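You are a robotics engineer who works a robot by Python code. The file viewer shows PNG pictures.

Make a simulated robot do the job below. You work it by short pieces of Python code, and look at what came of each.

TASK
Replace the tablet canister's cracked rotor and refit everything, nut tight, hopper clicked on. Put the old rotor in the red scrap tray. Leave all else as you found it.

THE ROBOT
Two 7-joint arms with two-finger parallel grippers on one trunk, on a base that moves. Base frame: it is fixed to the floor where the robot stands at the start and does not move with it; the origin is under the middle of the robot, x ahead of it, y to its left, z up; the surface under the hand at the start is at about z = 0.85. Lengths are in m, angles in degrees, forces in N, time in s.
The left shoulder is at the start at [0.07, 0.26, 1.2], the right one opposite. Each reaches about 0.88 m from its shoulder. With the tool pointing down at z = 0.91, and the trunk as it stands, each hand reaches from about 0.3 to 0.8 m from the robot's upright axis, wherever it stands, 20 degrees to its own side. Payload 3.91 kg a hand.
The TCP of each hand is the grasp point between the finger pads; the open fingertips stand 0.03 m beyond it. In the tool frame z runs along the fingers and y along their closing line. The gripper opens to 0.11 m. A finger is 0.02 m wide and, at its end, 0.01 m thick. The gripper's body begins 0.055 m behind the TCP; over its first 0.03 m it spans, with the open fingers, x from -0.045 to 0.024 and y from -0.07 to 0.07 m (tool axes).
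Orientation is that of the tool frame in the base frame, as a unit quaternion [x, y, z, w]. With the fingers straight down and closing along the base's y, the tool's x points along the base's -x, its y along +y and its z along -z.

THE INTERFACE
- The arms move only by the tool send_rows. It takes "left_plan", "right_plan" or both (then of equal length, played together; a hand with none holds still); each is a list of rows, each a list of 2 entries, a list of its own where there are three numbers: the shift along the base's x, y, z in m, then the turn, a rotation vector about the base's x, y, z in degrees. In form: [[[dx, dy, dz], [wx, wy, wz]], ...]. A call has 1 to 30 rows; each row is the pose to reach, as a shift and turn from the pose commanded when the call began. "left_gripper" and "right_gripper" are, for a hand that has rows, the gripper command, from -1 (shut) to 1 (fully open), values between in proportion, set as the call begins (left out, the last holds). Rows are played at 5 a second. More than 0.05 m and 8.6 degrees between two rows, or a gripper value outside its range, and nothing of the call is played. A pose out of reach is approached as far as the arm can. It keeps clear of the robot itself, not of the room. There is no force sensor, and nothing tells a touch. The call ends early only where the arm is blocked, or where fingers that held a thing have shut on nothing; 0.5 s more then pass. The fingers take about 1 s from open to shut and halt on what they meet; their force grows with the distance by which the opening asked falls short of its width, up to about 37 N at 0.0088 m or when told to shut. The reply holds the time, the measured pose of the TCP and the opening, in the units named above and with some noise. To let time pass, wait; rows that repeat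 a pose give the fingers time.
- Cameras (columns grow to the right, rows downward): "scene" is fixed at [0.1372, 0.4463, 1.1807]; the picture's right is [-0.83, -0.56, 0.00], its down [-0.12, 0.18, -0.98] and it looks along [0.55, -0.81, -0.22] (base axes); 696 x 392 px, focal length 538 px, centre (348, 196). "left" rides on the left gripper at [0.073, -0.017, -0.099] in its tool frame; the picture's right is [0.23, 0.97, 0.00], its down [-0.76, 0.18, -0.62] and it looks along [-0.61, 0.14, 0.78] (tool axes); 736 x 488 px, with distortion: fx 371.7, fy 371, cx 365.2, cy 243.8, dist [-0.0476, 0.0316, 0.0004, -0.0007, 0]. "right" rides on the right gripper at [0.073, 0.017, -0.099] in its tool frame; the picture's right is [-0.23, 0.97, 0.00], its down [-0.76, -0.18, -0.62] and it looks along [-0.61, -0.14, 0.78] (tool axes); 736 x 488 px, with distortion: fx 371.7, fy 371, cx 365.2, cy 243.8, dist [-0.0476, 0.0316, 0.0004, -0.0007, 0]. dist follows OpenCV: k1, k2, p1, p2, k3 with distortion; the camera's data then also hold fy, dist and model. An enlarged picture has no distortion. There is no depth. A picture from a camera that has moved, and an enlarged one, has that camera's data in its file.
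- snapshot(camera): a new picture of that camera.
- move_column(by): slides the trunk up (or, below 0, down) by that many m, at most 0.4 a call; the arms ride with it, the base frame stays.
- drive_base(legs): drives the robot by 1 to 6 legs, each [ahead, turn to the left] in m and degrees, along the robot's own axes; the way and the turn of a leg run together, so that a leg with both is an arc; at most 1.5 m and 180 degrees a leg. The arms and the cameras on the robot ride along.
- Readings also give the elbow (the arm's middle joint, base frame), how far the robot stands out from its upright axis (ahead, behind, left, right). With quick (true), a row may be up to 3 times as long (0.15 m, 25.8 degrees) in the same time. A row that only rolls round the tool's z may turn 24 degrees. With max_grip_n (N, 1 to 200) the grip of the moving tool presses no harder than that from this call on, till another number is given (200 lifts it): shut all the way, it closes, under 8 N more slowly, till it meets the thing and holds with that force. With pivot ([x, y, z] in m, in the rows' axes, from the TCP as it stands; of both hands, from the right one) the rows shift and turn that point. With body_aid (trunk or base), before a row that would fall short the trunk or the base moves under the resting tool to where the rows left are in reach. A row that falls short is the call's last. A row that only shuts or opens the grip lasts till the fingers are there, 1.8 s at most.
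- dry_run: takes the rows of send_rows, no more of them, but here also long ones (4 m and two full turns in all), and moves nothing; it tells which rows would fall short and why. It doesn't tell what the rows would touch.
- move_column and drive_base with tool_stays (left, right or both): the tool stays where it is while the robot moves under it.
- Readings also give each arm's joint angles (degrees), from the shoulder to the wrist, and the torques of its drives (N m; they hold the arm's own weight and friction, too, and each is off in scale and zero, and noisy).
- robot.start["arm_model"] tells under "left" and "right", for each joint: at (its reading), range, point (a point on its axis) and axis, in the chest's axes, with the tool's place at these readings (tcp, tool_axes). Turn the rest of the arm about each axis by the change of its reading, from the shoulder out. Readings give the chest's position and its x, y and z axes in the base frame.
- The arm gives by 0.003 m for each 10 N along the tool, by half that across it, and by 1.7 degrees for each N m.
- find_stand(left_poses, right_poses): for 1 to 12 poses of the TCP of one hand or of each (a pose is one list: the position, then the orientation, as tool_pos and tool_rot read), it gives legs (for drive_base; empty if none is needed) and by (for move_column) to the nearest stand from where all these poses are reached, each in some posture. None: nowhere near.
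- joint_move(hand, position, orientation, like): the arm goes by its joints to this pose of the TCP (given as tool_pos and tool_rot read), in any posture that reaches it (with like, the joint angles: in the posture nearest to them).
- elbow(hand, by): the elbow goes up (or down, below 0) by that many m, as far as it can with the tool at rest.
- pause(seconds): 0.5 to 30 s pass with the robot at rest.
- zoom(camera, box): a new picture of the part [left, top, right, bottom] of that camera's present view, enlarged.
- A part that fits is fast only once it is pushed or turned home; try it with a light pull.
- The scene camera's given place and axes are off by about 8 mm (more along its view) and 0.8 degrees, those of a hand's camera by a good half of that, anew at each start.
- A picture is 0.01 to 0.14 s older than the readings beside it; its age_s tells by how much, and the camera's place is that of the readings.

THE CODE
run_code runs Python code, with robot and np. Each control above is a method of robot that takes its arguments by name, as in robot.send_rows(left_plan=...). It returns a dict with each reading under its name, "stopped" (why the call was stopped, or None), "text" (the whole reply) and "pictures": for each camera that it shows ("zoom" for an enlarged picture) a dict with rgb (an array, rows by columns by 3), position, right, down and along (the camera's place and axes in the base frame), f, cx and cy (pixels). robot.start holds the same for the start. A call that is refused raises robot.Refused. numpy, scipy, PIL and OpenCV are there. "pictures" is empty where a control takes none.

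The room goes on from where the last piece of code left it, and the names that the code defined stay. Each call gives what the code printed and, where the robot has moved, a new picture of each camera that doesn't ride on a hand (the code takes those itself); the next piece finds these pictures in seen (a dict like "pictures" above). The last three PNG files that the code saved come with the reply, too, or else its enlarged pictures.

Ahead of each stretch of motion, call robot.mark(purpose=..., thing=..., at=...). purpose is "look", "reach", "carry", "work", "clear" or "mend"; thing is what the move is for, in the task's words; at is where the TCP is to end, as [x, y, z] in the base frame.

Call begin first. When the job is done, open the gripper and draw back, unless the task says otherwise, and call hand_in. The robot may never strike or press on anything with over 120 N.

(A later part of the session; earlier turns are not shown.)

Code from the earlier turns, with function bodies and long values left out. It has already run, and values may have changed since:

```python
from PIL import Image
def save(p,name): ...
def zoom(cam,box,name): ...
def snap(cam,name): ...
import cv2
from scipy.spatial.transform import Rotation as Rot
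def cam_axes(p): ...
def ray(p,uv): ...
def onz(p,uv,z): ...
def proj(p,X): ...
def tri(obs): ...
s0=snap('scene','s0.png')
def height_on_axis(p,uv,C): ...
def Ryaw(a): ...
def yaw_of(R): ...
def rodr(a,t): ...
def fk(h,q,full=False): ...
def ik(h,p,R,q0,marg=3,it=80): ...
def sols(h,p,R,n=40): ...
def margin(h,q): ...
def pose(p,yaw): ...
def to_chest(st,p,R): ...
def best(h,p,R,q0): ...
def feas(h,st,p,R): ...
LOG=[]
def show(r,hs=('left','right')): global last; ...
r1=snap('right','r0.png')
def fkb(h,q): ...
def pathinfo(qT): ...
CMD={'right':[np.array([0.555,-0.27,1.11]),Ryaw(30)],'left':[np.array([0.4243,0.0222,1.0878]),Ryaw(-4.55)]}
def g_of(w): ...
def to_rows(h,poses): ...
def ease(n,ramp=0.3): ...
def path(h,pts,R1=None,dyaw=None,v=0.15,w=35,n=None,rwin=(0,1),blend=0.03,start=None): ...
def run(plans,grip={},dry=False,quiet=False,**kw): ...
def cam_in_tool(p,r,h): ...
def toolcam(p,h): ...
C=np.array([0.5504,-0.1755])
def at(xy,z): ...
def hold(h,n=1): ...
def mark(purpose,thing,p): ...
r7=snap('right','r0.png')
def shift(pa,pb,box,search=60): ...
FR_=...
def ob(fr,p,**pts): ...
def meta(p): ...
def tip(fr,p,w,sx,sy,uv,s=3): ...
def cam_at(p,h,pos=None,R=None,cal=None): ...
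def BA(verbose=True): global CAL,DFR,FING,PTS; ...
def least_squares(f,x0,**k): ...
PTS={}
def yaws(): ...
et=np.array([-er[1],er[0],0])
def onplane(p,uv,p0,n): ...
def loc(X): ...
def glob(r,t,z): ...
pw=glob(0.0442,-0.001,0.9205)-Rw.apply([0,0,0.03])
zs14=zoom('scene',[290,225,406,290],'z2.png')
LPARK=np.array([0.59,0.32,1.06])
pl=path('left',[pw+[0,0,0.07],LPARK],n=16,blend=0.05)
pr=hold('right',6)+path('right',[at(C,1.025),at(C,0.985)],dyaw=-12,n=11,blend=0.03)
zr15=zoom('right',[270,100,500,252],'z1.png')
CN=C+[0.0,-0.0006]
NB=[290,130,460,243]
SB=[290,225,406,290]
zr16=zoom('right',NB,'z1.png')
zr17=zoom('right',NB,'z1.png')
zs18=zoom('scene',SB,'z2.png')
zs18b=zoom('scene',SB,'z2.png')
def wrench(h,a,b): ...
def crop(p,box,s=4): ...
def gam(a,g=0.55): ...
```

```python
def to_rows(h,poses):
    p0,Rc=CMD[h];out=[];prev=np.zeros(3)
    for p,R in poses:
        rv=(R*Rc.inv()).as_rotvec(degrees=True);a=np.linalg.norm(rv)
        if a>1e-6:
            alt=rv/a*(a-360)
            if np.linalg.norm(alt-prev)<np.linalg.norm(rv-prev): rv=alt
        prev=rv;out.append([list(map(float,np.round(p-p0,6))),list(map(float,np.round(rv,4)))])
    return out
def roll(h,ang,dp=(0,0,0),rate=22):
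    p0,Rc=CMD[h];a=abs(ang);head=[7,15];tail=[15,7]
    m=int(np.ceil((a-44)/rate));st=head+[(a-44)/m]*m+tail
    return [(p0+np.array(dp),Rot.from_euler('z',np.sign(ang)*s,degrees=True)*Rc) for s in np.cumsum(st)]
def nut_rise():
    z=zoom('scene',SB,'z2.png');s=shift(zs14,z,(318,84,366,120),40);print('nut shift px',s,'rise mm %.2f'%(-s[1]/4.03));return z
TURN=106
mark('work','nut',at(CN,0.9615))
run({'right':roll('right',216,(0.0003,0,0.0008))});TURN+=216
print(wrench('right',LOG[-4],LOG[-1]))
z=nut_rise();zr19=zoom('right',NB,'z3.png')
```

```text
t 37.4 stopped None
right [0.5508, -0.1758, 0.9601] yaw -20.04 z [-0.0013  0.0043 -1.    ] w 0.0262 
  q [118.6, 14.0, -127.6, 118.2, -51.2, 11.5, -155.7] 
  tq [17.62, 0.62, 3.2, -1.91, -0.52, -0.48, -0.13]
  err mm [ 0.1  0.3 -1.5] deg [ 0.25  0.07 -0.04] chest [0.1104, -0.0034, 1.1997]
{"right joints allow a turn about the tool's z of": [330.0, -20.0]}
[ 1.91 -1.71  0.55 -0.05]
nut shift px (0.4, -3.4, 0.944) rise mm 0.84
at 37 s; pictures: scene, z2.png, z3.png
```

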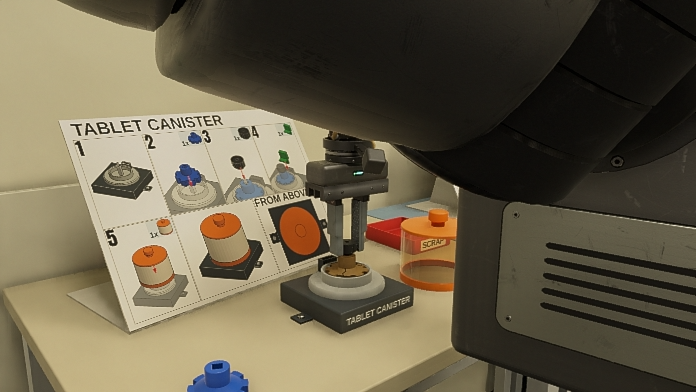

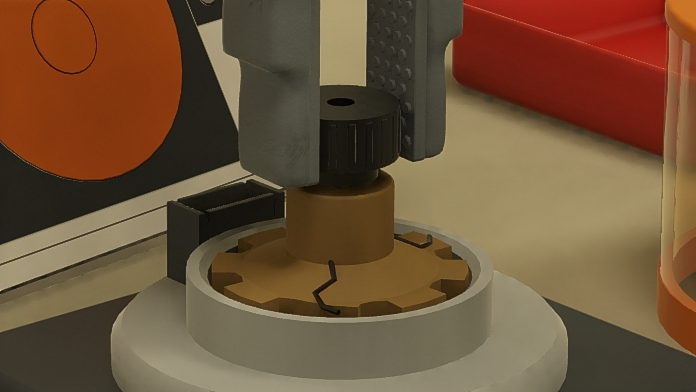

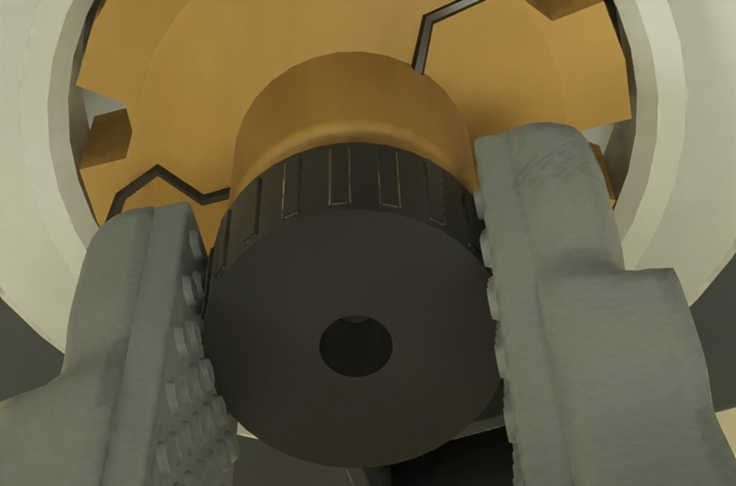

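```python
CN=C+[0.0002,-0.0006]
def unscrew_stroke(rise):
    global TURN
    mark('work','nut',at(CN,0.9605+rise+0.0025))
    run({'right':hold('right')},{'right':g_of(0.038)},quiet=True)
    run({'right':roll('right',-322,at(CN,0.9605+rise)-CMD['right'][0])},quiet=True);free=LOG[-1]
    run({'right':hold('right')},{'right':-1},quiet=True)
    pl=roll('right',322,(0,0,0.001));pl[-1]=(pl[-1][0]+[0,0,0.0018],pl[-1][1])
    run({'right':pl});TURN+=322
    print('TURN',TURN,wrench('right',free,LOG[-1]))
    return nut_rise(),zoom('right',NB,'z3.png')
z,zr20=unscrew_stroke(0.00084)
```

```text
t 37.9 stopped None
  err mm [ 1.2 -0.9 -0.7] deg [0.25 0.07 0.08] chest [0.1105, -0.0037, 1.1997]
{"right joints allow a turn about the tool's z of": [330.0, -20.0]}
t 41.7 stopped None
  err mm [ 1.3 -0.4 -0.8] deg [ 0.    0.   -0.05] chest [0.1112, -0.0038, 1.2008]
{"right joints allow a turn about the tool's z of": [10.0, -340.0]}
t 42.5 stopped None
  err mm [ 0.8 -0.1 -0.7] deg [ 0.    0.   -0.05] chest [0.1111, -0.0039, 1.2008]
{"right joints allow a turn about the tool's z of": [10.0, -340.0]}
t 46.3 stopped None
right [0.5505, -0.176, 0.9624] yaw -20.04 z [ 0.002  -0.0003 -1.    ] w 0.0264 
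  q [119.4, 13.6, -128.3, 118.3, -50.5, 11.7, -155.5] 
  tq [17.61, 0.81, 3.04, -0.54, -0.24, 0.74, -0.12]
  err mm [-0.1  0.1 -1.7] deg [-0.02 -0.11 -0.04] chest [0.111, -0.0033, 1.2007]
{"right joints allow a turn about the tool's z of": [330.0, -20.0]}
TURN 644 [-2.66 -1.22  1.84 -0.05]
nut shift px (-1.5, -7.1, 0.971) rise mm 1.76
at 46 s; pictures: scene, z2.png, z3.png
```

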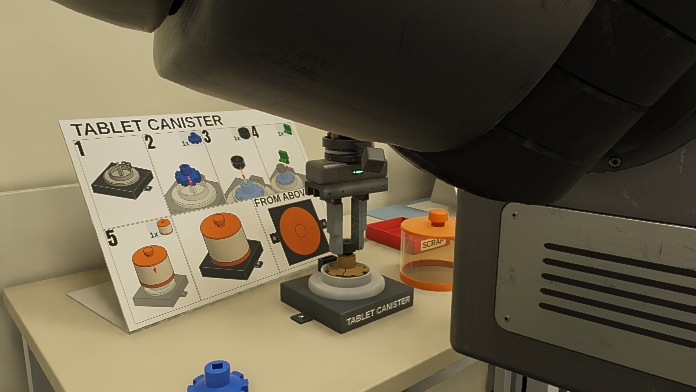

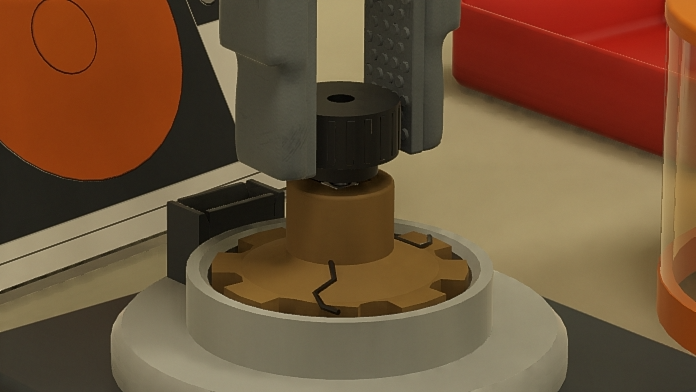

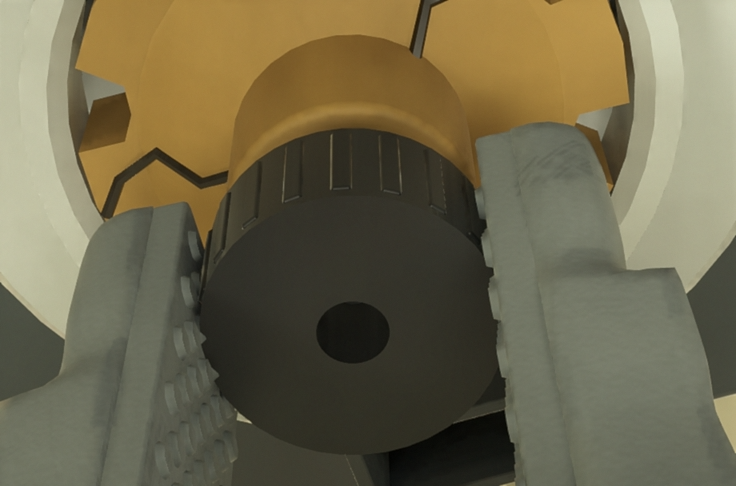

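```python
def nut_rise():
    z=zoom('scene',SB,'z2.png');s=shift(zs14,z,(324,94,362,116),60);print('nut shift px',s,'rise mm %.2f'%(-s[1]/4.03));return z
nut_rise()
CN=C+[-0.0002,-0.0006]
z,zr21=unscrew_stroke(0.00176)
```

```text
nut shift px (0.1, -7.1, 0.97) rise mm 1.76
t 46.8 stopped None
  err mm [-1.3 -0.8  0.3] deg [ 0.09 -0.13  0.08] chest [0.1091, -0.0034, 1.1992]
{"right joints allow a turn about the tool's z of": [330.0, -20.0]}
t 50.6 stopped None
  err mm [0.7 0.3 0.2] deg [-0.21 -0.15 -0.05] chest [0.1094, -0.0044, 1.2021]
{"right joints allow a turn about the tool's z of": [10.0, -340.0]}
t 51.4 stopped None
  err mm [0.8 0.6 0.1] deg [-0.21 -0.15 -0.05] chest [0.1092, -0.0043, 1.2021]
{"right joints allow a turn about the tool's z of": [10.0, -340.0]}
t 55.2 stopped None
right [0.5506, -0.1751, 0.9619] yaw -19.81 z [-0.0007 -0.0039 -1.    ] w 0.0268 
  q [119.0, 13.7, -127.6, 118.1, -51.4, 12.0, -155.8] 
  tq [17.78, 0.97, 4.14, -1.45, -0.02, -0.18, -0.2]
  err mm [ 0.4  1.  -3.2] deg [-0.23  0.04  0.19] chest [0.1112, -0.0034, 1.199]
{"right joints allow a turn about the tool's z of": [330.0, -20.0]}
TURN 966 [0.85 0.07 2.45 0.08]
nut shift px (-0.0, -10.8, 0.96) rise mm 2.68
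at 55 s; pictures: scene, z2.png, z3.png
```

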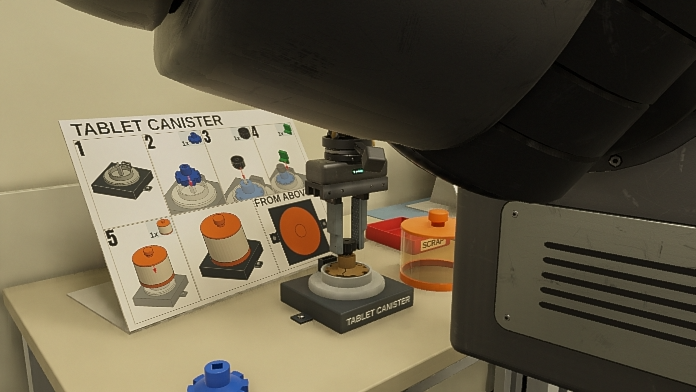

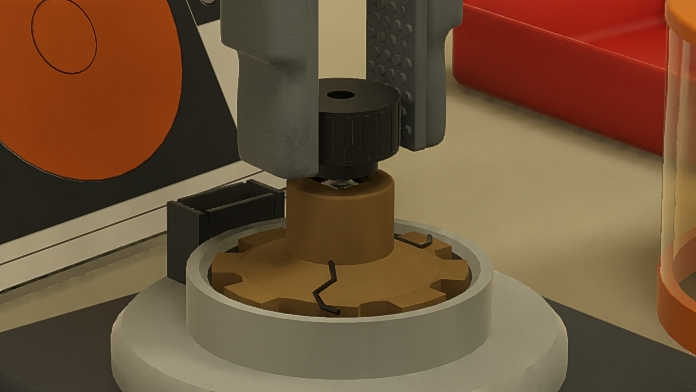

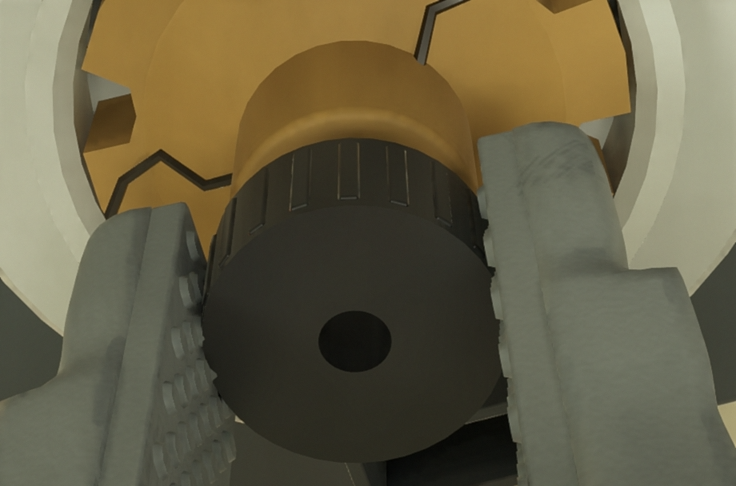

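```python
z,zr22=unscrew_stroke(0.00268)
```

```text
t 56.0 stopped None
  err mm [ 0.8 -0.6 -0.2] deg [-0.23  0.04  0.19] chest [0.1109, -0.0033, 1.1991]
{"right joints allow a turn about the tool's z of": [330.0, -20.0]}
t 60.0 stopped None
  err mm [0.3 0.6 0.9] deg [ 0.02 -0.11  0.06] chest [0.1094, -0.0042, 1.2017]
{"right joints allow a turn about the tool's z of": [10.0, -340.0]}
t 60.8 stopped None
  err mm [0.7 0.5 0.6] deg [-0.11 -0.02 -0.05] chest [0.1094, -0.0042, 1.2018]
{"right joints allow a turn about the tool's z of": [10.0, -340.0]}
t 64.6 stopped None
right [0.5506, -0.1756, 0.9641] yaw -19.70 z [-0.0027 -0.0036 -1.    ] w 0.0268 
  q [119.4, 13.7, -127.7, 118.3, -51.2, 12.1, -155.8] 
  tq [17.16, 0.45, 3.1, -0.98, -0.37, 0.38, -0.19]
  err mm [ 0.4  0.5 -1.9] deg [-0.21  0.15  0.3 ] chest [0.1113, -0.0047, 1.1989]
{"right joints allow a turn about the tool's z of": [330.0, -20.0]}
TURN 1288 [-1.21 -1.41  0.99  0.07]
nut shift px (0.1, -14.3, 0.936) rise mm 3.55
at 65 s; pictures: scene, z2.png, z3.png
```

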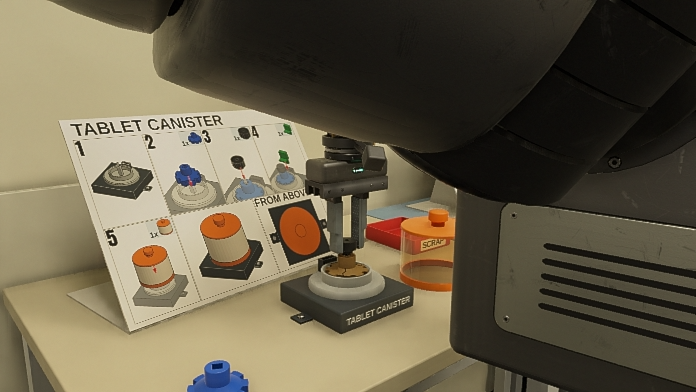

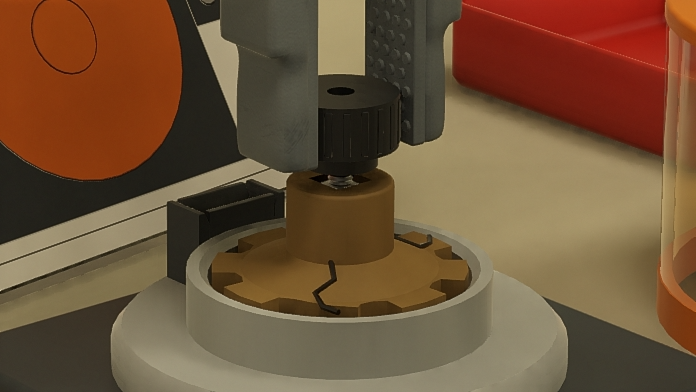

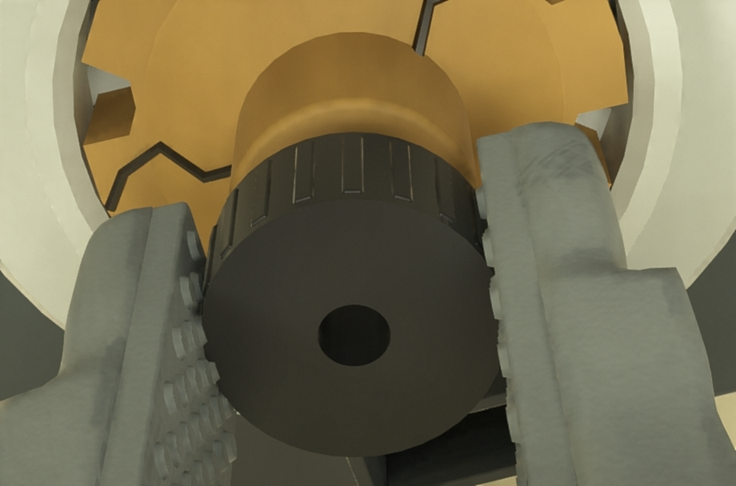

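```python
def nut_rise():
    global RISE,RS
    z=zoom('scene',SB,'z2.png');s=shift(zs14,z,(324,94,362,116),70);RS=s;RISE=-s[1]/4.03;print('nut shift px',s,'rise mm %.2f'%RISE);return z
def unscrew_stroke(rise):
    global TURN
    mark('work','nut',at(CN,0.9605+rise+0.0025))
    run({'right':hold('right')},{'right':g_of(0.038)},quiet=True)
    run({'right':roll('right',-322,at(CN,0.960+rise)-CMD['right'][0])},quiet=True);free=LOG[-1]
    run({'right':hold('right')},{'right':-1},quiet=True)
    pl=roll('right',322,(0,0,0.002));pl[-1]=(pl[-1][0]+[0,0,0.002],pl[-1][1])
    run({'right':pl});TURN+=322
    print('TURN',TURN,wrench('right',free,LOG[-1]))
    return nut_rise(),zoom('right',NB,'z3.png')
RISE=3.55
for i in range(2):
    prev=RISE;z,zr23=unscrew_stroke(prev/1000)
    if abs(RISE-prev-0.894)>0.2 or abs(RS[0])>0.7: break
```

```text
t 65.5 stopped None
  err mm [ 0.4 -0.1 -0.1] deg [-0.23  0.04 -0.28] chest [0.1108, -0.0046, 1.1991]
{"right joints allow a turn about the tool's z of": [330.0, -20.0]}
t 69.4 stopped None
  err mm [-0.3 -0.6  0.3] deg [ 0.    0.   -0.39] chest [0.1101, -0.0035, 1.2]
{"right joints allow a turn about the tool's z of": [10.0, -340.0]}
t 70.2 stopped None
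  err mm [-0.3 -0.3  0.6] deg [ 0.    0.   -0.28] chest [0.11, -0.0038, 1.2]
{"right joints allow a turn about the tool's z of": [10.0, -340.0]}
t 74.1 stopped None
right [0.5499, -0.1766, 0.9666] yaw -19.81 z [ 0.0003  0.002  -1.    ] w 0.0259 
  q [119.2, 14.3, -127.0, 118.4, -51.8, 12.2, -155.9] 
  tq [16.64, 1.07, 3.21, -0.86, -0.23, -0.04, -0.01]
  err mm [-0.3 -0.5 -1. ] deg [ 0.11 -0.02  0.19] chest [0.11, -0.0043, 1.2004]
{"right joints allow a turn about the tool's z of": [330.0, -20.0]}
TURN 1610 [ 0.68 -0.48 -3.11 -0.12]
nut shift px (1.3, -30.6, 0.926) rise mm 7.59
at 74 s; pictures: scene, z2.png, z3.png
```

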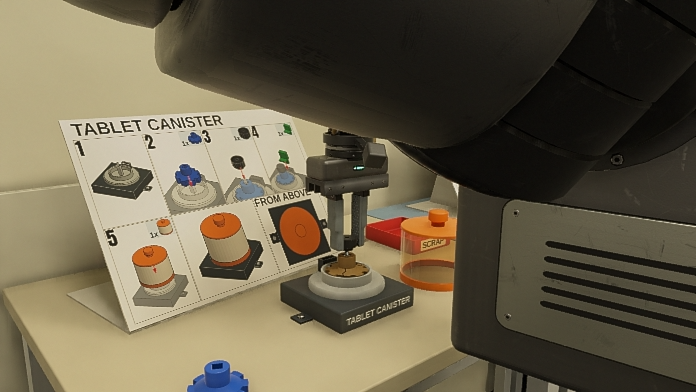

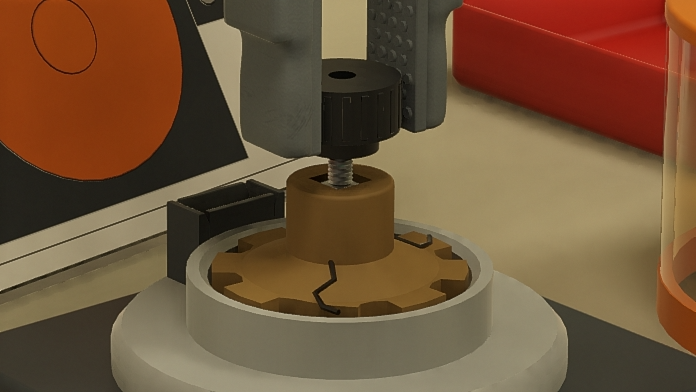

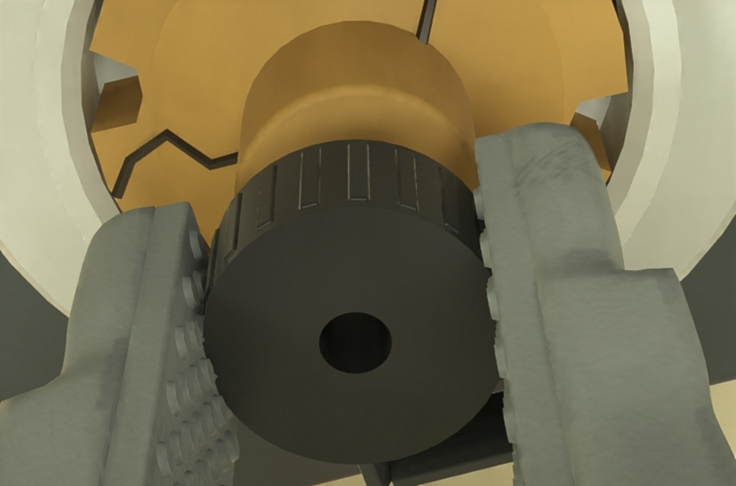

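```python
print('card top',loc(onplane(cam_at(s0,'scene'),(60,120),PTS['cardL'],et)),loc(PTS['cardL']))
zr_nutfree=zr23;zs_nutfree=z
NP=np.array([0.53,-0.02])
mark('carry','nut',at(NP,0.8846))
run({'right':path('right',[at(CN,1.0),at(NP,1.0),at(NP,0.889)],dyaw=-60,v=0.12,blend=0.04,rwin=(0.1,0.8))})
NSB=[257,310,373,375]
zs24=zoom('scene',NSB,'z1.png');zs24b=zoom('scene',SB,'z2.png');zr24=zoom('right',NB,'z3.png')
```

```text
card top [0.3329 0.274  1.1113] [0.1075 0.274  0.8556]
t 77.7 stopped None
right [0.5307, -0.0196, 0.8886] yaw -80.18 z [-0.0043  0.001  -1.    ] w 0.0259 
  q [105.5, -7.9, -120.2, 104.1, -55.2, 7.6, -84.3] 
  tq [15.95, 1.88, 3.47, -0.94, 0.05, -0.18, -0.21]
  err mm [ 0.7  0.4 -0.4] deg [ 0.06  0.25 -0.18] chest [0.1104, -0.0037, 1.1992]
{"right joints allow a turn about the tool's z of": [260.0, -90.0]}
at 78 s; pictures: scene, z1.png, z2.png, z3.png
```

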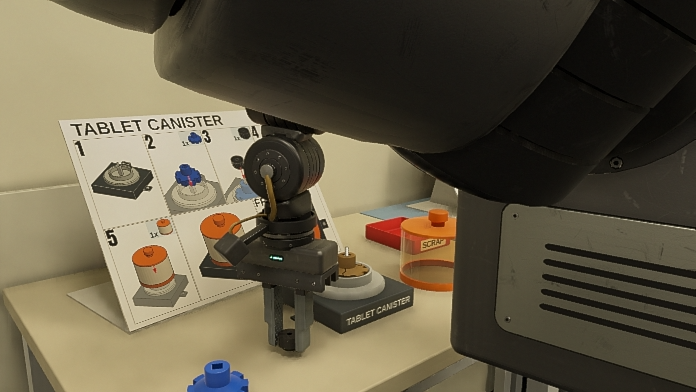

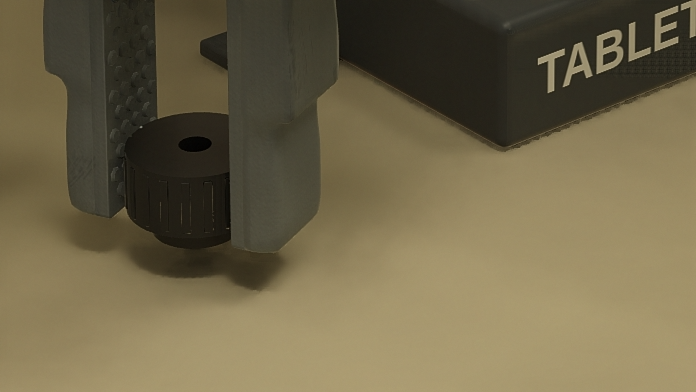

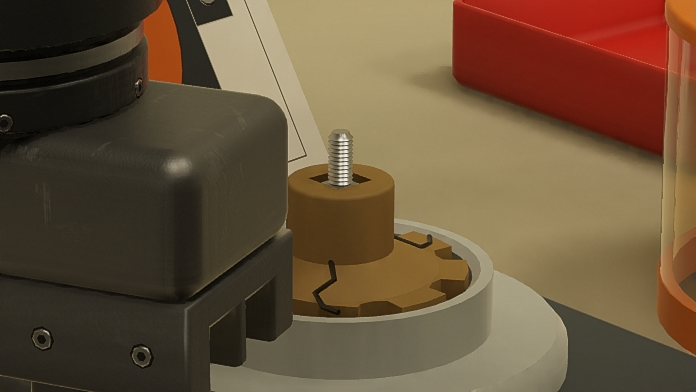

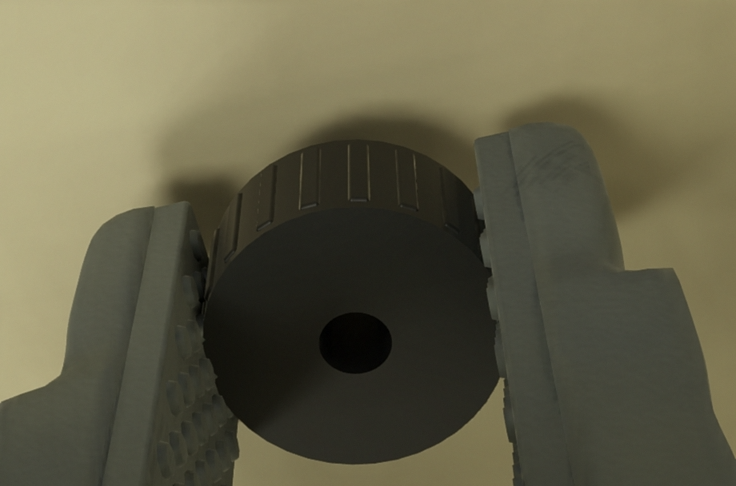

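```python
run({'right':path('right',[at(NP,0.8838)],n=2)})
zs25=zoom('scene',NSB,'z1.png')
print(shift(zs24,zs25,(170,130,220,160)),np.diff(proj(cam_at(zs25,'scene'),[at(NP,0.875),at(NP,0.8698)]),axis=0),wrench('right',LOG[-2],LOG[-1]))
```

```text
t 78.4 stopped None
right [0.5307, -0.0203, 0.8843] yaw -80.18 z [-0.0028 -0.0002 -1.    ] w 0.0259 
  q [104.8, -8.1, -120.6, 103.6, -55.1, 7.2, -84.6] 
  tq [15.94, 1.69, 3.27, -0.88, 0.08, -0.15, -0.17]
  err mm [ 0.7 -0.3  0.5] deg [-0.01  0.16 -0.18] chest [0.1104, -0.0038, 1.1992]
{"right joints allow a turn about the tool's z of": [260.0, -90.0]}
(-2.8, 20.9, 0.981) [[ 0.5418 23.8958]] [-0.12  0.03 -0.5  -0.04]
at 78 s; pictures: scene, z1.png
```

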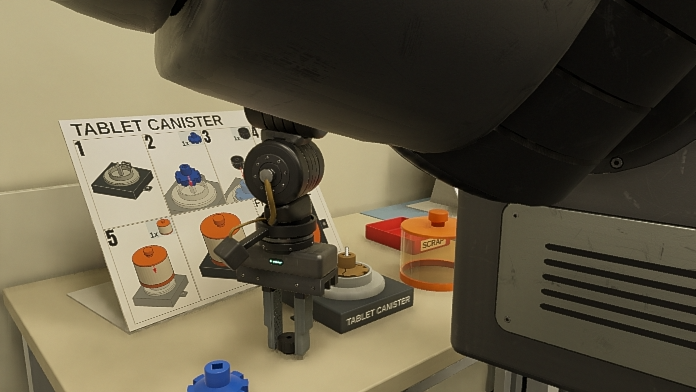

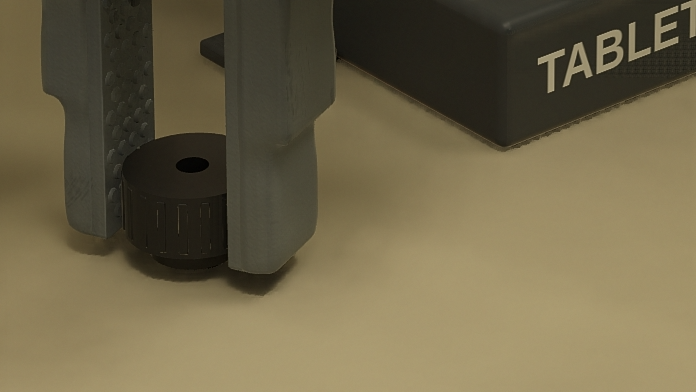

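```python
mark('clear','nut',at(NP,0.93))
run({'right':hold('right')},{'right':g_of(0.042)},quiet=True)
zs26=zoom('scene',NSB,'z1.png');zr26=zoom('right',NB,'z3.png');print(shift(zs25,zs26,(170,150,220,180)),shift(zr24,zr26,(300,290,410,400)))
mark('reach','cracked rotor',at(CN,0.942))
run({'right':path('right',[at(NP,1.0),at(CN,1.0),at(CN,0.968)],dyaw=-66,v=0.14,blend=0.04,rwin=(0.15,0.85))})
FR_['R27']=('right',CMD['right'][0].copy(),CMD['right'][1])
HB=[310,135,432,216]
zr27=zoom('right',HB,'z1.png');zs27=zoom('scene',SB,'z2.png');r27=snap('right','r0.png')
print(proj(cam_at(zr27,'right',*CMD['right']),[at(CN,0.9264),at(CN,0.938)]))
```

```text
t 79.2 stopped None
  err mm [ 0.2 -0.6  0.3] deg [-0.01  0.16 -0.18] chest [0.1104, -0.0038, 1.1992]
{"right joints allow a turn about the tool's z of": [260.0, -90.0]}
(2.9, 5.4, 0.959) (0.5, -2.6, 0.961)
t 83.1 stopped None
right [0.5516, -0.176, 0.9679] yaw -146.17 z [-0.0063  0.0002 -1.    ] w 0.0423 
  q [112.3, 18.2, -115.6, 117.3, -64.3, 11.0, -31.7] 
  tq [16.43, -0.07, 3.5, -0.47, 0.01, -0.15, -0.08]
  err mm [ 1.4  0.1 -0.1] deg [ 0.01  0.36 -0.17] chest [0.1104, -0.0037, 1.2002]
{"right joints allow a turn about the tool's z of": [200.0, -140.0]}
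[[370.5771 246.9084]
 [371.7107 325.2031]]
at 83 s; pictures: scene, z1.png, z2.png, r0.png
```

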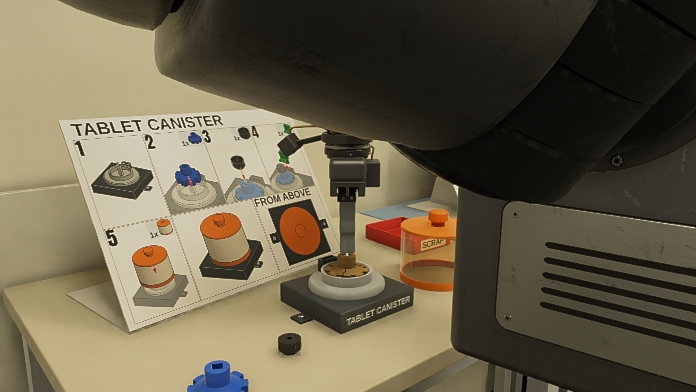

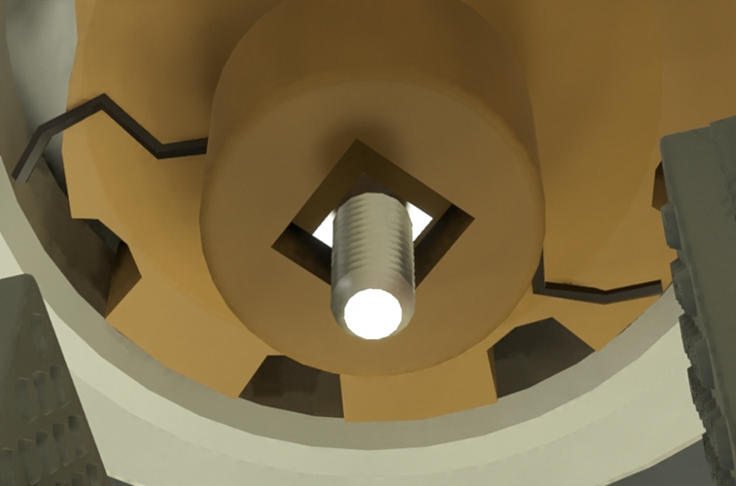

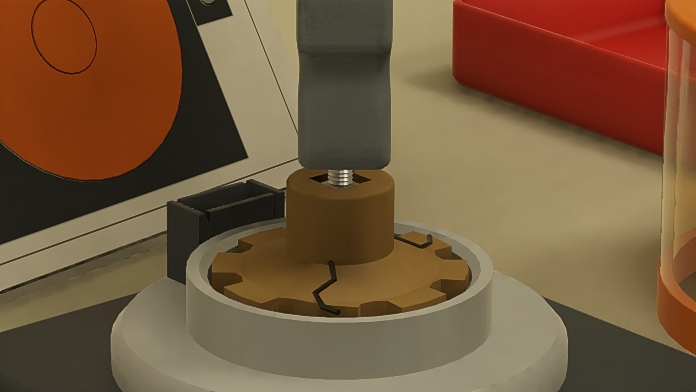

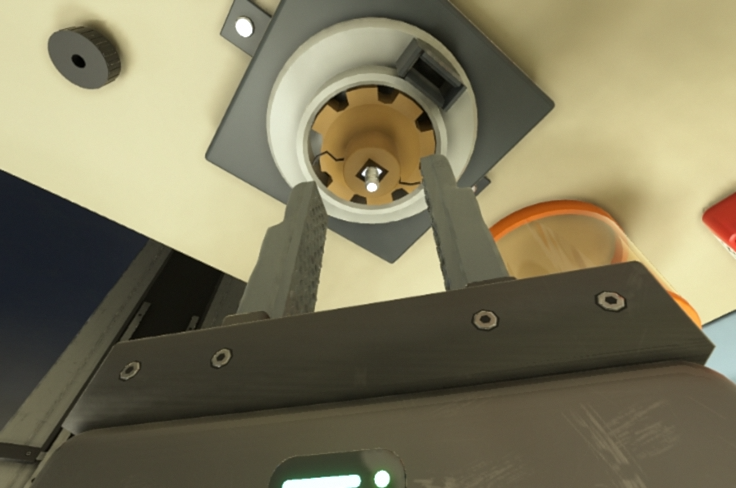

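```python
def sq_yaw(P):
    P=np.array(P);c=(P[0]+P[2])/2 if len(P)==3 else P.mean(0)
    a=np.arctan2(P[:,1]-c[1],P[:,0]-c[0]);m=np.degrees(np.angle(np.exp(4j*a).sum()))/4
    return c,round(float(m),2),np.linalg.norm((P-c)[:,:2],axis=1)
c27=cam_at(zr27,'right',*CMD['right'])
print('old bore',sq_yaw([onz(c27,uv,0.9264) for uv in [(270,246),(357,139),(476,218)]]))
print('shaft',sq_yaw([onz(c27,uv,0.9255) for uv in [(312,235),(433,218)]]))
print('new bore',sq_yaw([PTS[k] for k in ['A','B','Cc','D']]))
CR=CN+[0.0009,0.0004]
run({'right':path('right',[at(CR,0.942)],v=0.05)})
HB2=[300,140,450,240]
zr28=zoom('right',HB2,'z1.png')
run({'right':hold('right')},{'right':-1})
zr29=zoom('right',HB2,'z3.png');zs29=zoom('scene',SB,'z2.png');r29=snap('right','a.png');zr29w=zoom('right',[250,70,500,236],'a.png');save(zr28,'z1.png');save(zs29,'z2.png');save(zr29,'z3.png')
```

```text
old bore (array([ 0.5514, -0.1758,  0.9264]), 29.32, array([0.0077, 0.0075, 0.0077]))
shaft (array([ 0.5514, -0.1758,  0.9255]), 29.45, array([0.0046, 0.0046]))
new bore (array([0.5293, 0.0944, 0.8878]), 1.67, array([0.0077, 0.0077, 0.0076, 0.0076]))
t 84.4 stopped None
right [0.5533, -0.1756, 0.9417] yaw -146.03 z [-0.0063  0.0002 -1.    ] w 0.0423 
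  q [109.0, 17.7, -116.9, 116.3, -63.6, 7.7, -32.5] 
  tq [16.46, -0.12, 3.77, -0.08, -0.03, -0.15, -0.08]
  err mm [ 2.2  0.1 -0.3] deg [ 0.01  0.36 -0.03] chest [0.1103, -0.0035, 1.2002]
{"right joints allow a turn about the tool's z of": [200.0, -140.0]}
t 85.4 stopped None
right [0.5536, -0.1755, 0.9413] yaw -146.03 z [ 0.0013  0.0025 -1.    ] w 0.0247 
  q [109.0, 17.9, -116.8, 116.6, -63.4, 7.1, -32.3] 
  tq [16.98, -0.39, 3.84, -0.62, -0.09, -0.03, -0.06]
  err mm [ 2.5  0.2 -0.7] deg [ 0.14 -0.08 -0.03] chest [0.1102, -0.0035, 1.2002]
{"right joints allow a turn about the tool's z of": [200.0, -140.0]}
at 85 s; pictures: scene, z1.png, z2.png, z3.png
```

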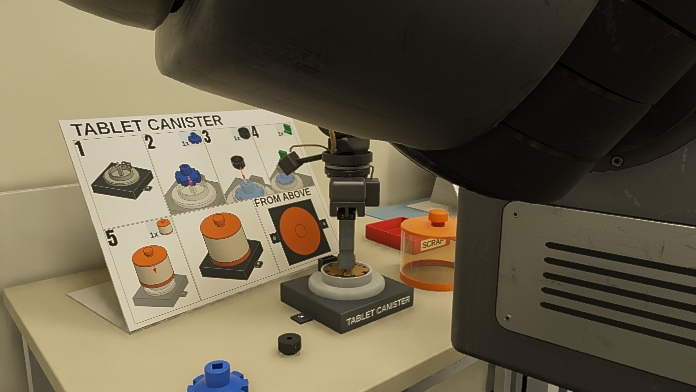

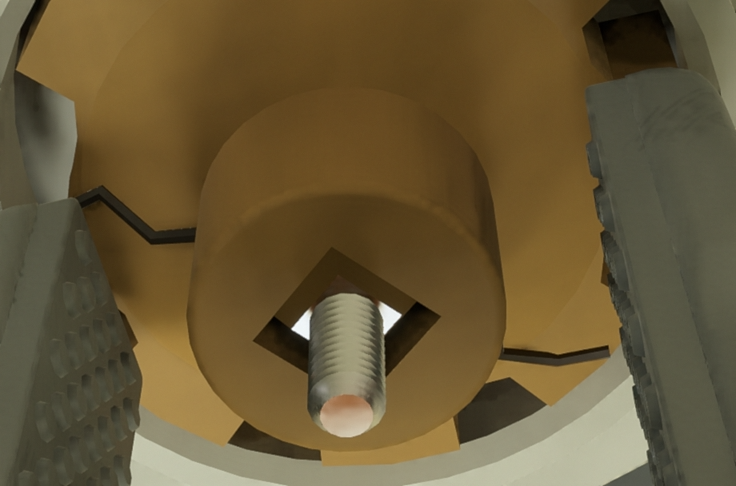

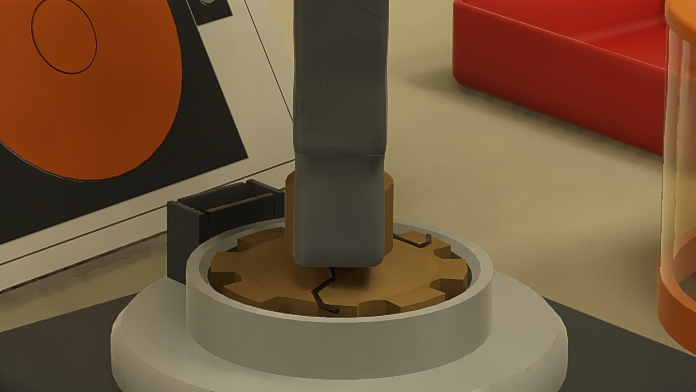

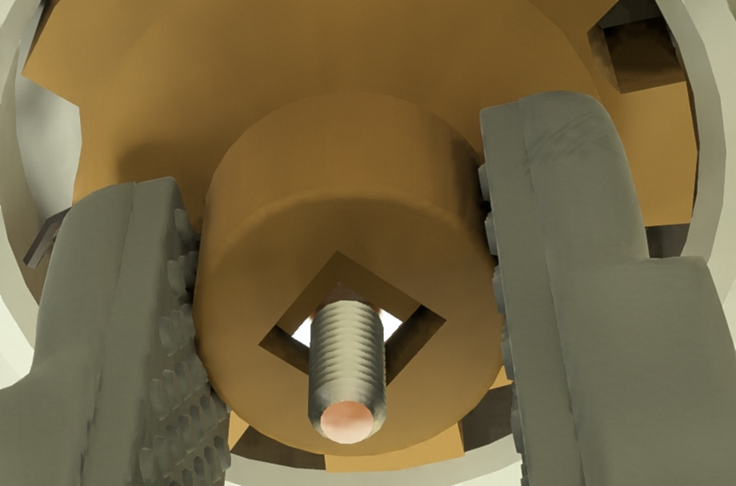

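```python
mark('work','cracked rotor',at(CR,0.999))
run({'right':path('right',[at(CR,0.999)],v=0.045)})
SB2=[290,205,406,285]
zs30=zoom('scene',SB2,'z2.png');zr30=zoom('right',HB2,'z3.png');zr30w=zoom('right',[250,70,500,236],'z1.png')
for f,p,uvs in [('R1',r1,[(335,122),(463,122),(446,246),(343,246)]),('R7',r7,[(64,115),(238,187),(178,304),(45,250)])]:
    c=cam_at(p,'right',FR_[f][1],FR_[f][2])
    T=np.array([onz(c,uv,0.875) for uv in uvs]);print(T,T.mean(0))
print([tri([(cam_at(r1,'right',*FR_['R1'][1:]),a),(cam_at(r7,'right',*FR_['R7'][1:]),b)]) for a,b in [((446,246),(178,304)),((343,246),(45,250))]])
```

```text
t 87.7 stopped None
right [0.5512, -0.1773, 0.9984] yaw -146.03 z [ 0.0013  0.0025 -1.    ] w 0.0247 
  q [116.0, 18.8, -114.0, 117.8, -65.1, 14.7, -31.4] 
  tq [16.67, -0.18, 3.87, -1.15, -0.09, 0.01, -0.1]
  err mm [ 0.1 -1.6 -0.6] deg [ 0.14 -0.08 -0.03] chest [0.1104, -0.0036, 1.2006]
{"right joints allow a turn about the tool's z of": [200.0, -140.0]}
[[ 0.5399 -0.5277  0.875 ]
 [ 0.5733 -0.4239  0.875 ]
 [ 0.7031 -0.4628  0.875 ]
 [ 0.6692 -0.5681  0.875 ]] [ 0.6214 -0.4956  0.875 ]
[[ 0.54   -0.5299  0.875 ]
 [ 0.5613 -0.4213  0.875 ]
 [ 0.7001 -0.4647  0.875 ]
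 [ 0.6648 -0.5675  0.875 ]] [ 0.6166 -0.4958  0.875 ]
[(array([ 0.7008, -0.4637,  0.8759]), [0.001447005183877572, 0.001447005183877428]), (array([ 0.6697, -0.5696,  0.8722]), [0.0015290147521242236, 0.0015290147521243832])]
at 88 s; pictures: scene, z2.png, z3.png, z1.png
```

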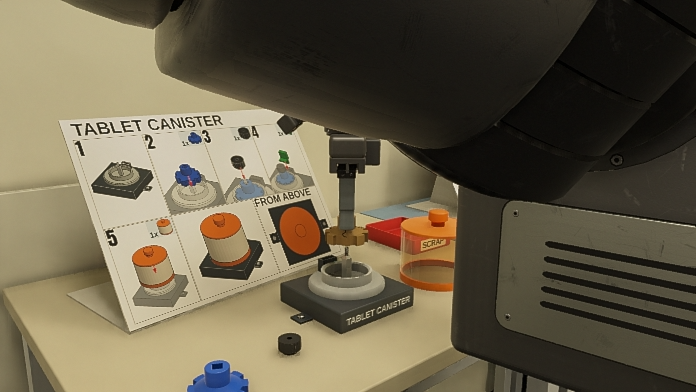

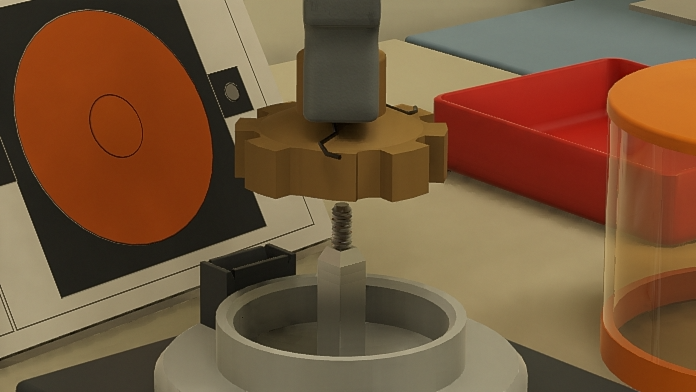

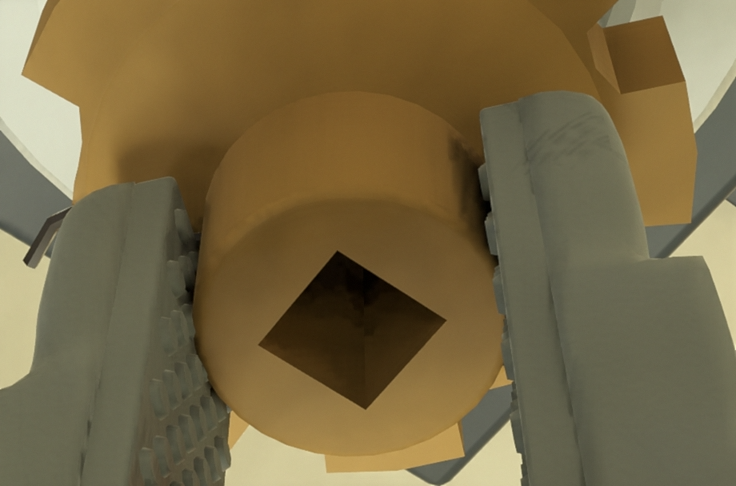

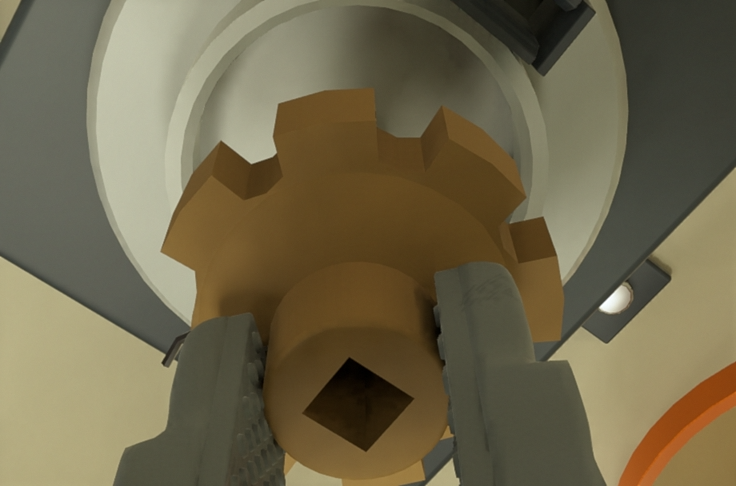

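```python
TP=np.array([0.622,-0.495])
mark('carry','cracked rotor',at(TP,0.906))
run({'right':path('right',[at(CR,1.025),[0.615,-0.33,1.025],at(TP,1.0),at(TP,0.909)],dyaw=-24,v=0.15,blend=0.05,rwin=(0.1,0.8))})
TSB=[345,190,461,270]
zs31=zoom('scene',TSB,'z2.png');r31=snap('right','r0.png');zs31b=zoom('scene',SB,'z1.png')
```

```text
t 91.9 stopped None
right [0.6218, -0.4953, 0.9097] yaw -169.90 z [ 0.0023 -0.0038 -1.    ] w 0.0247 
  q [105.7, 47.5, -125.9, 85.1, -66.8, 12.3, -67.9] 
  tq [17.96, -2.27, 3.98, -0.76, 0.01, -0.13, -0.1]
  err mm [-0.2 -0.3  0.7] deg [-0.22 -0.13  0.1 ] chest [0.1103, -0.0037, 1.2004]
{"right joints allow a turn about the tool's z of": [240.0, -110.0]}
at 92 s; pictures: scene, z2.png, r0.png, z1.png
```

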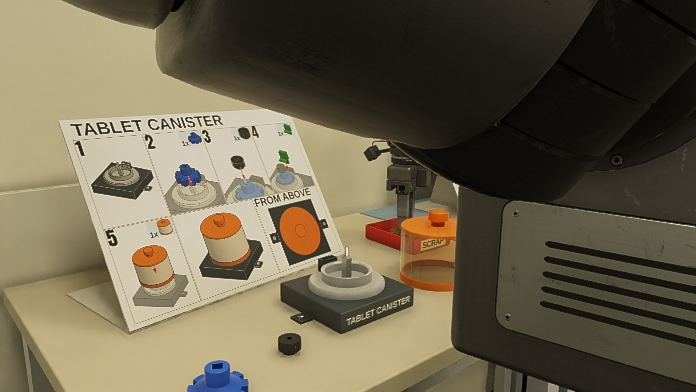

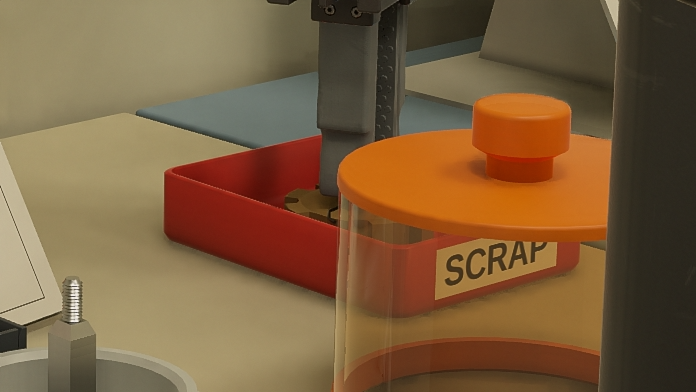

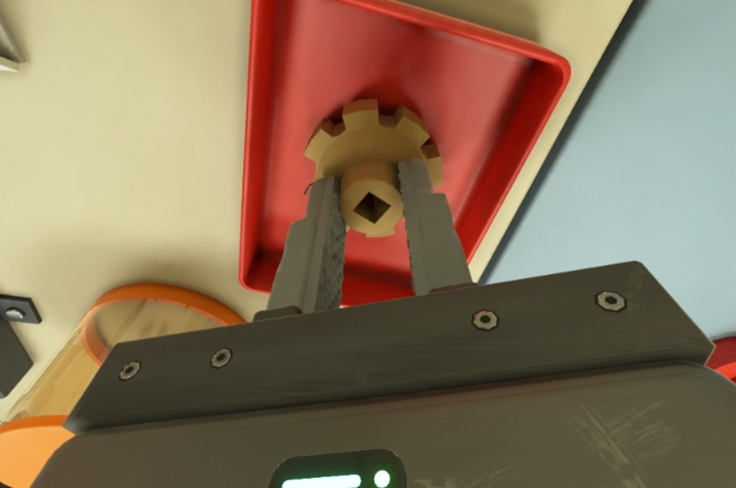

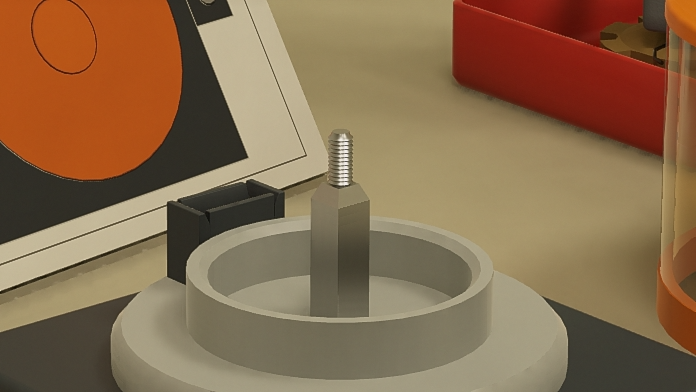

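```python
run({'right':path('right',[at(TP,0.9052)],n=2)})
za=zoom('right',HB2,'z1.png');print(wrench('right',LOG[-2],LOG[-1]))
mark('clear','cracked rotor',at(TP,0.96))
run({'right':hold('right')},{'right':g_of(0.042)},quiet=True)
zb=zoom('right',HB2,'z1.png');print(shift(za,zb,(250,240,450,420)))
NR=np.array([0.5293,0.0944]);YN=214-(29.4-1.67)
pl=path('right',[at(TP,1.0),[0.61,-0.33,1.02],[0.55,-0.15,1.02],at(NR+[0,-0.02],0.98),at(NR,0.932)],dyaw=YN-190,v=0.2,blend=0.05)
run({'right':pl+[(at(NR,0.903),pl[-1][1])]},dry=True)
```

```text
t 92.5 stopped None
right [0.6225, -0.4956, 0.9052] yaw -169.90 z [ 0.0022 -0.0018 -1.    ] w 0.0247 
  q [105.3, 47.5, -125.9, 84.9, -66.4, 12.2, -67.9] 
  tq [16.75, -2.91, 3.8, -1.16, 0.06, -0.15, -0.13]
  err mm [ 0.5 -0.6  0. ] deg [-0.1  -0.12  0.1 ] chest [0.1104, -0.0037, 1.2004]
{"right joints allow a turn about the tool's z of": [240.0, -110.0]}
[ 0.34 -0.   -1.95  0.03]
t 93.3 stopped None
  err mm [0.1 0.6 0.1] deg [-0.1  -0.12  0.1 ] chest [0.1103, -0.0037, 1.2004]
{"right joints allow a turn about the tool's z of": [240.0, -110.0]}
(3.1, -0.8, 0.99)
DRY 24 every row is in reach
at 93 s; pictures: scene, z1.png
```

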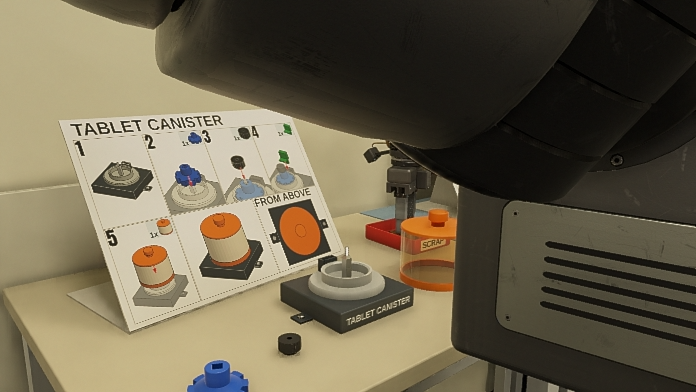

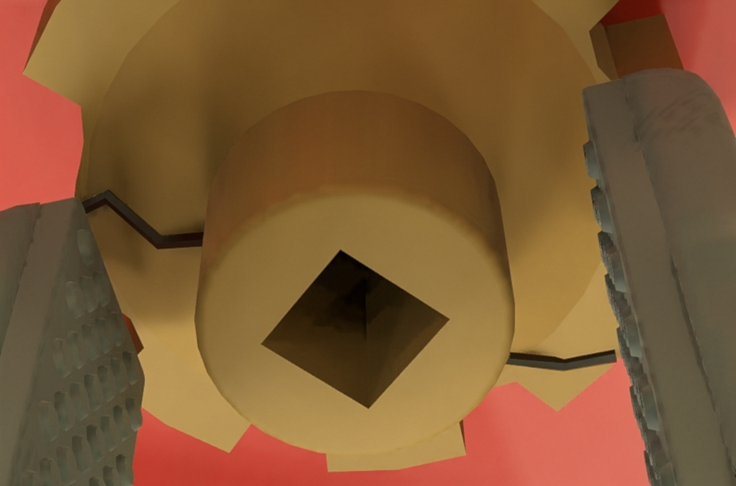

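```python
NR=np.array([0.5300,0.0942])
mark('reach','new rotor',at(NR,0.9033))
pl=path('right',[at(TP,1.0),[0.61,-0.33,1.02],[0.55,-0.15,1.02],at(NR+[0,-0.01],0.98),at(NR,0.9293)],dyaw=YN-190,v=0.19,blend=0.05)
run({'right':pl})
FR_['R32']=('right',CMD['right'][0].copy(),CMD['right'][1])
RSB=[160,327,276,392]
zr32=zoom('right',HB,'z1.png');zs32=zoom('scene',RSB,'z2.png');r32=snap('right','r0.png')
```

```text
t 98.7 stopped None
right [0.5309, 0.0942, 0.9296] yaw -173.58 z [ 0.0021 -0.0019 -1.    ] w 0.0418 
  q [105.3, -21.9, -110.4, 85.1, -65.1, 16.2, 7.2] 
  tq [15.69, 3.79, 3.73, -1.12, 0.04, -0.17, -0.07]
  err mm [0.9 0.  0.3] deg [-0.11 -0.12  0.15] chest [0.1103, -0.0032, 1.2]
{"right joints allow a turn about the tool's z of": [170.0, -50.0]}
at 99 s; pictures: scene, z1.png, z2.png, r0.png
```

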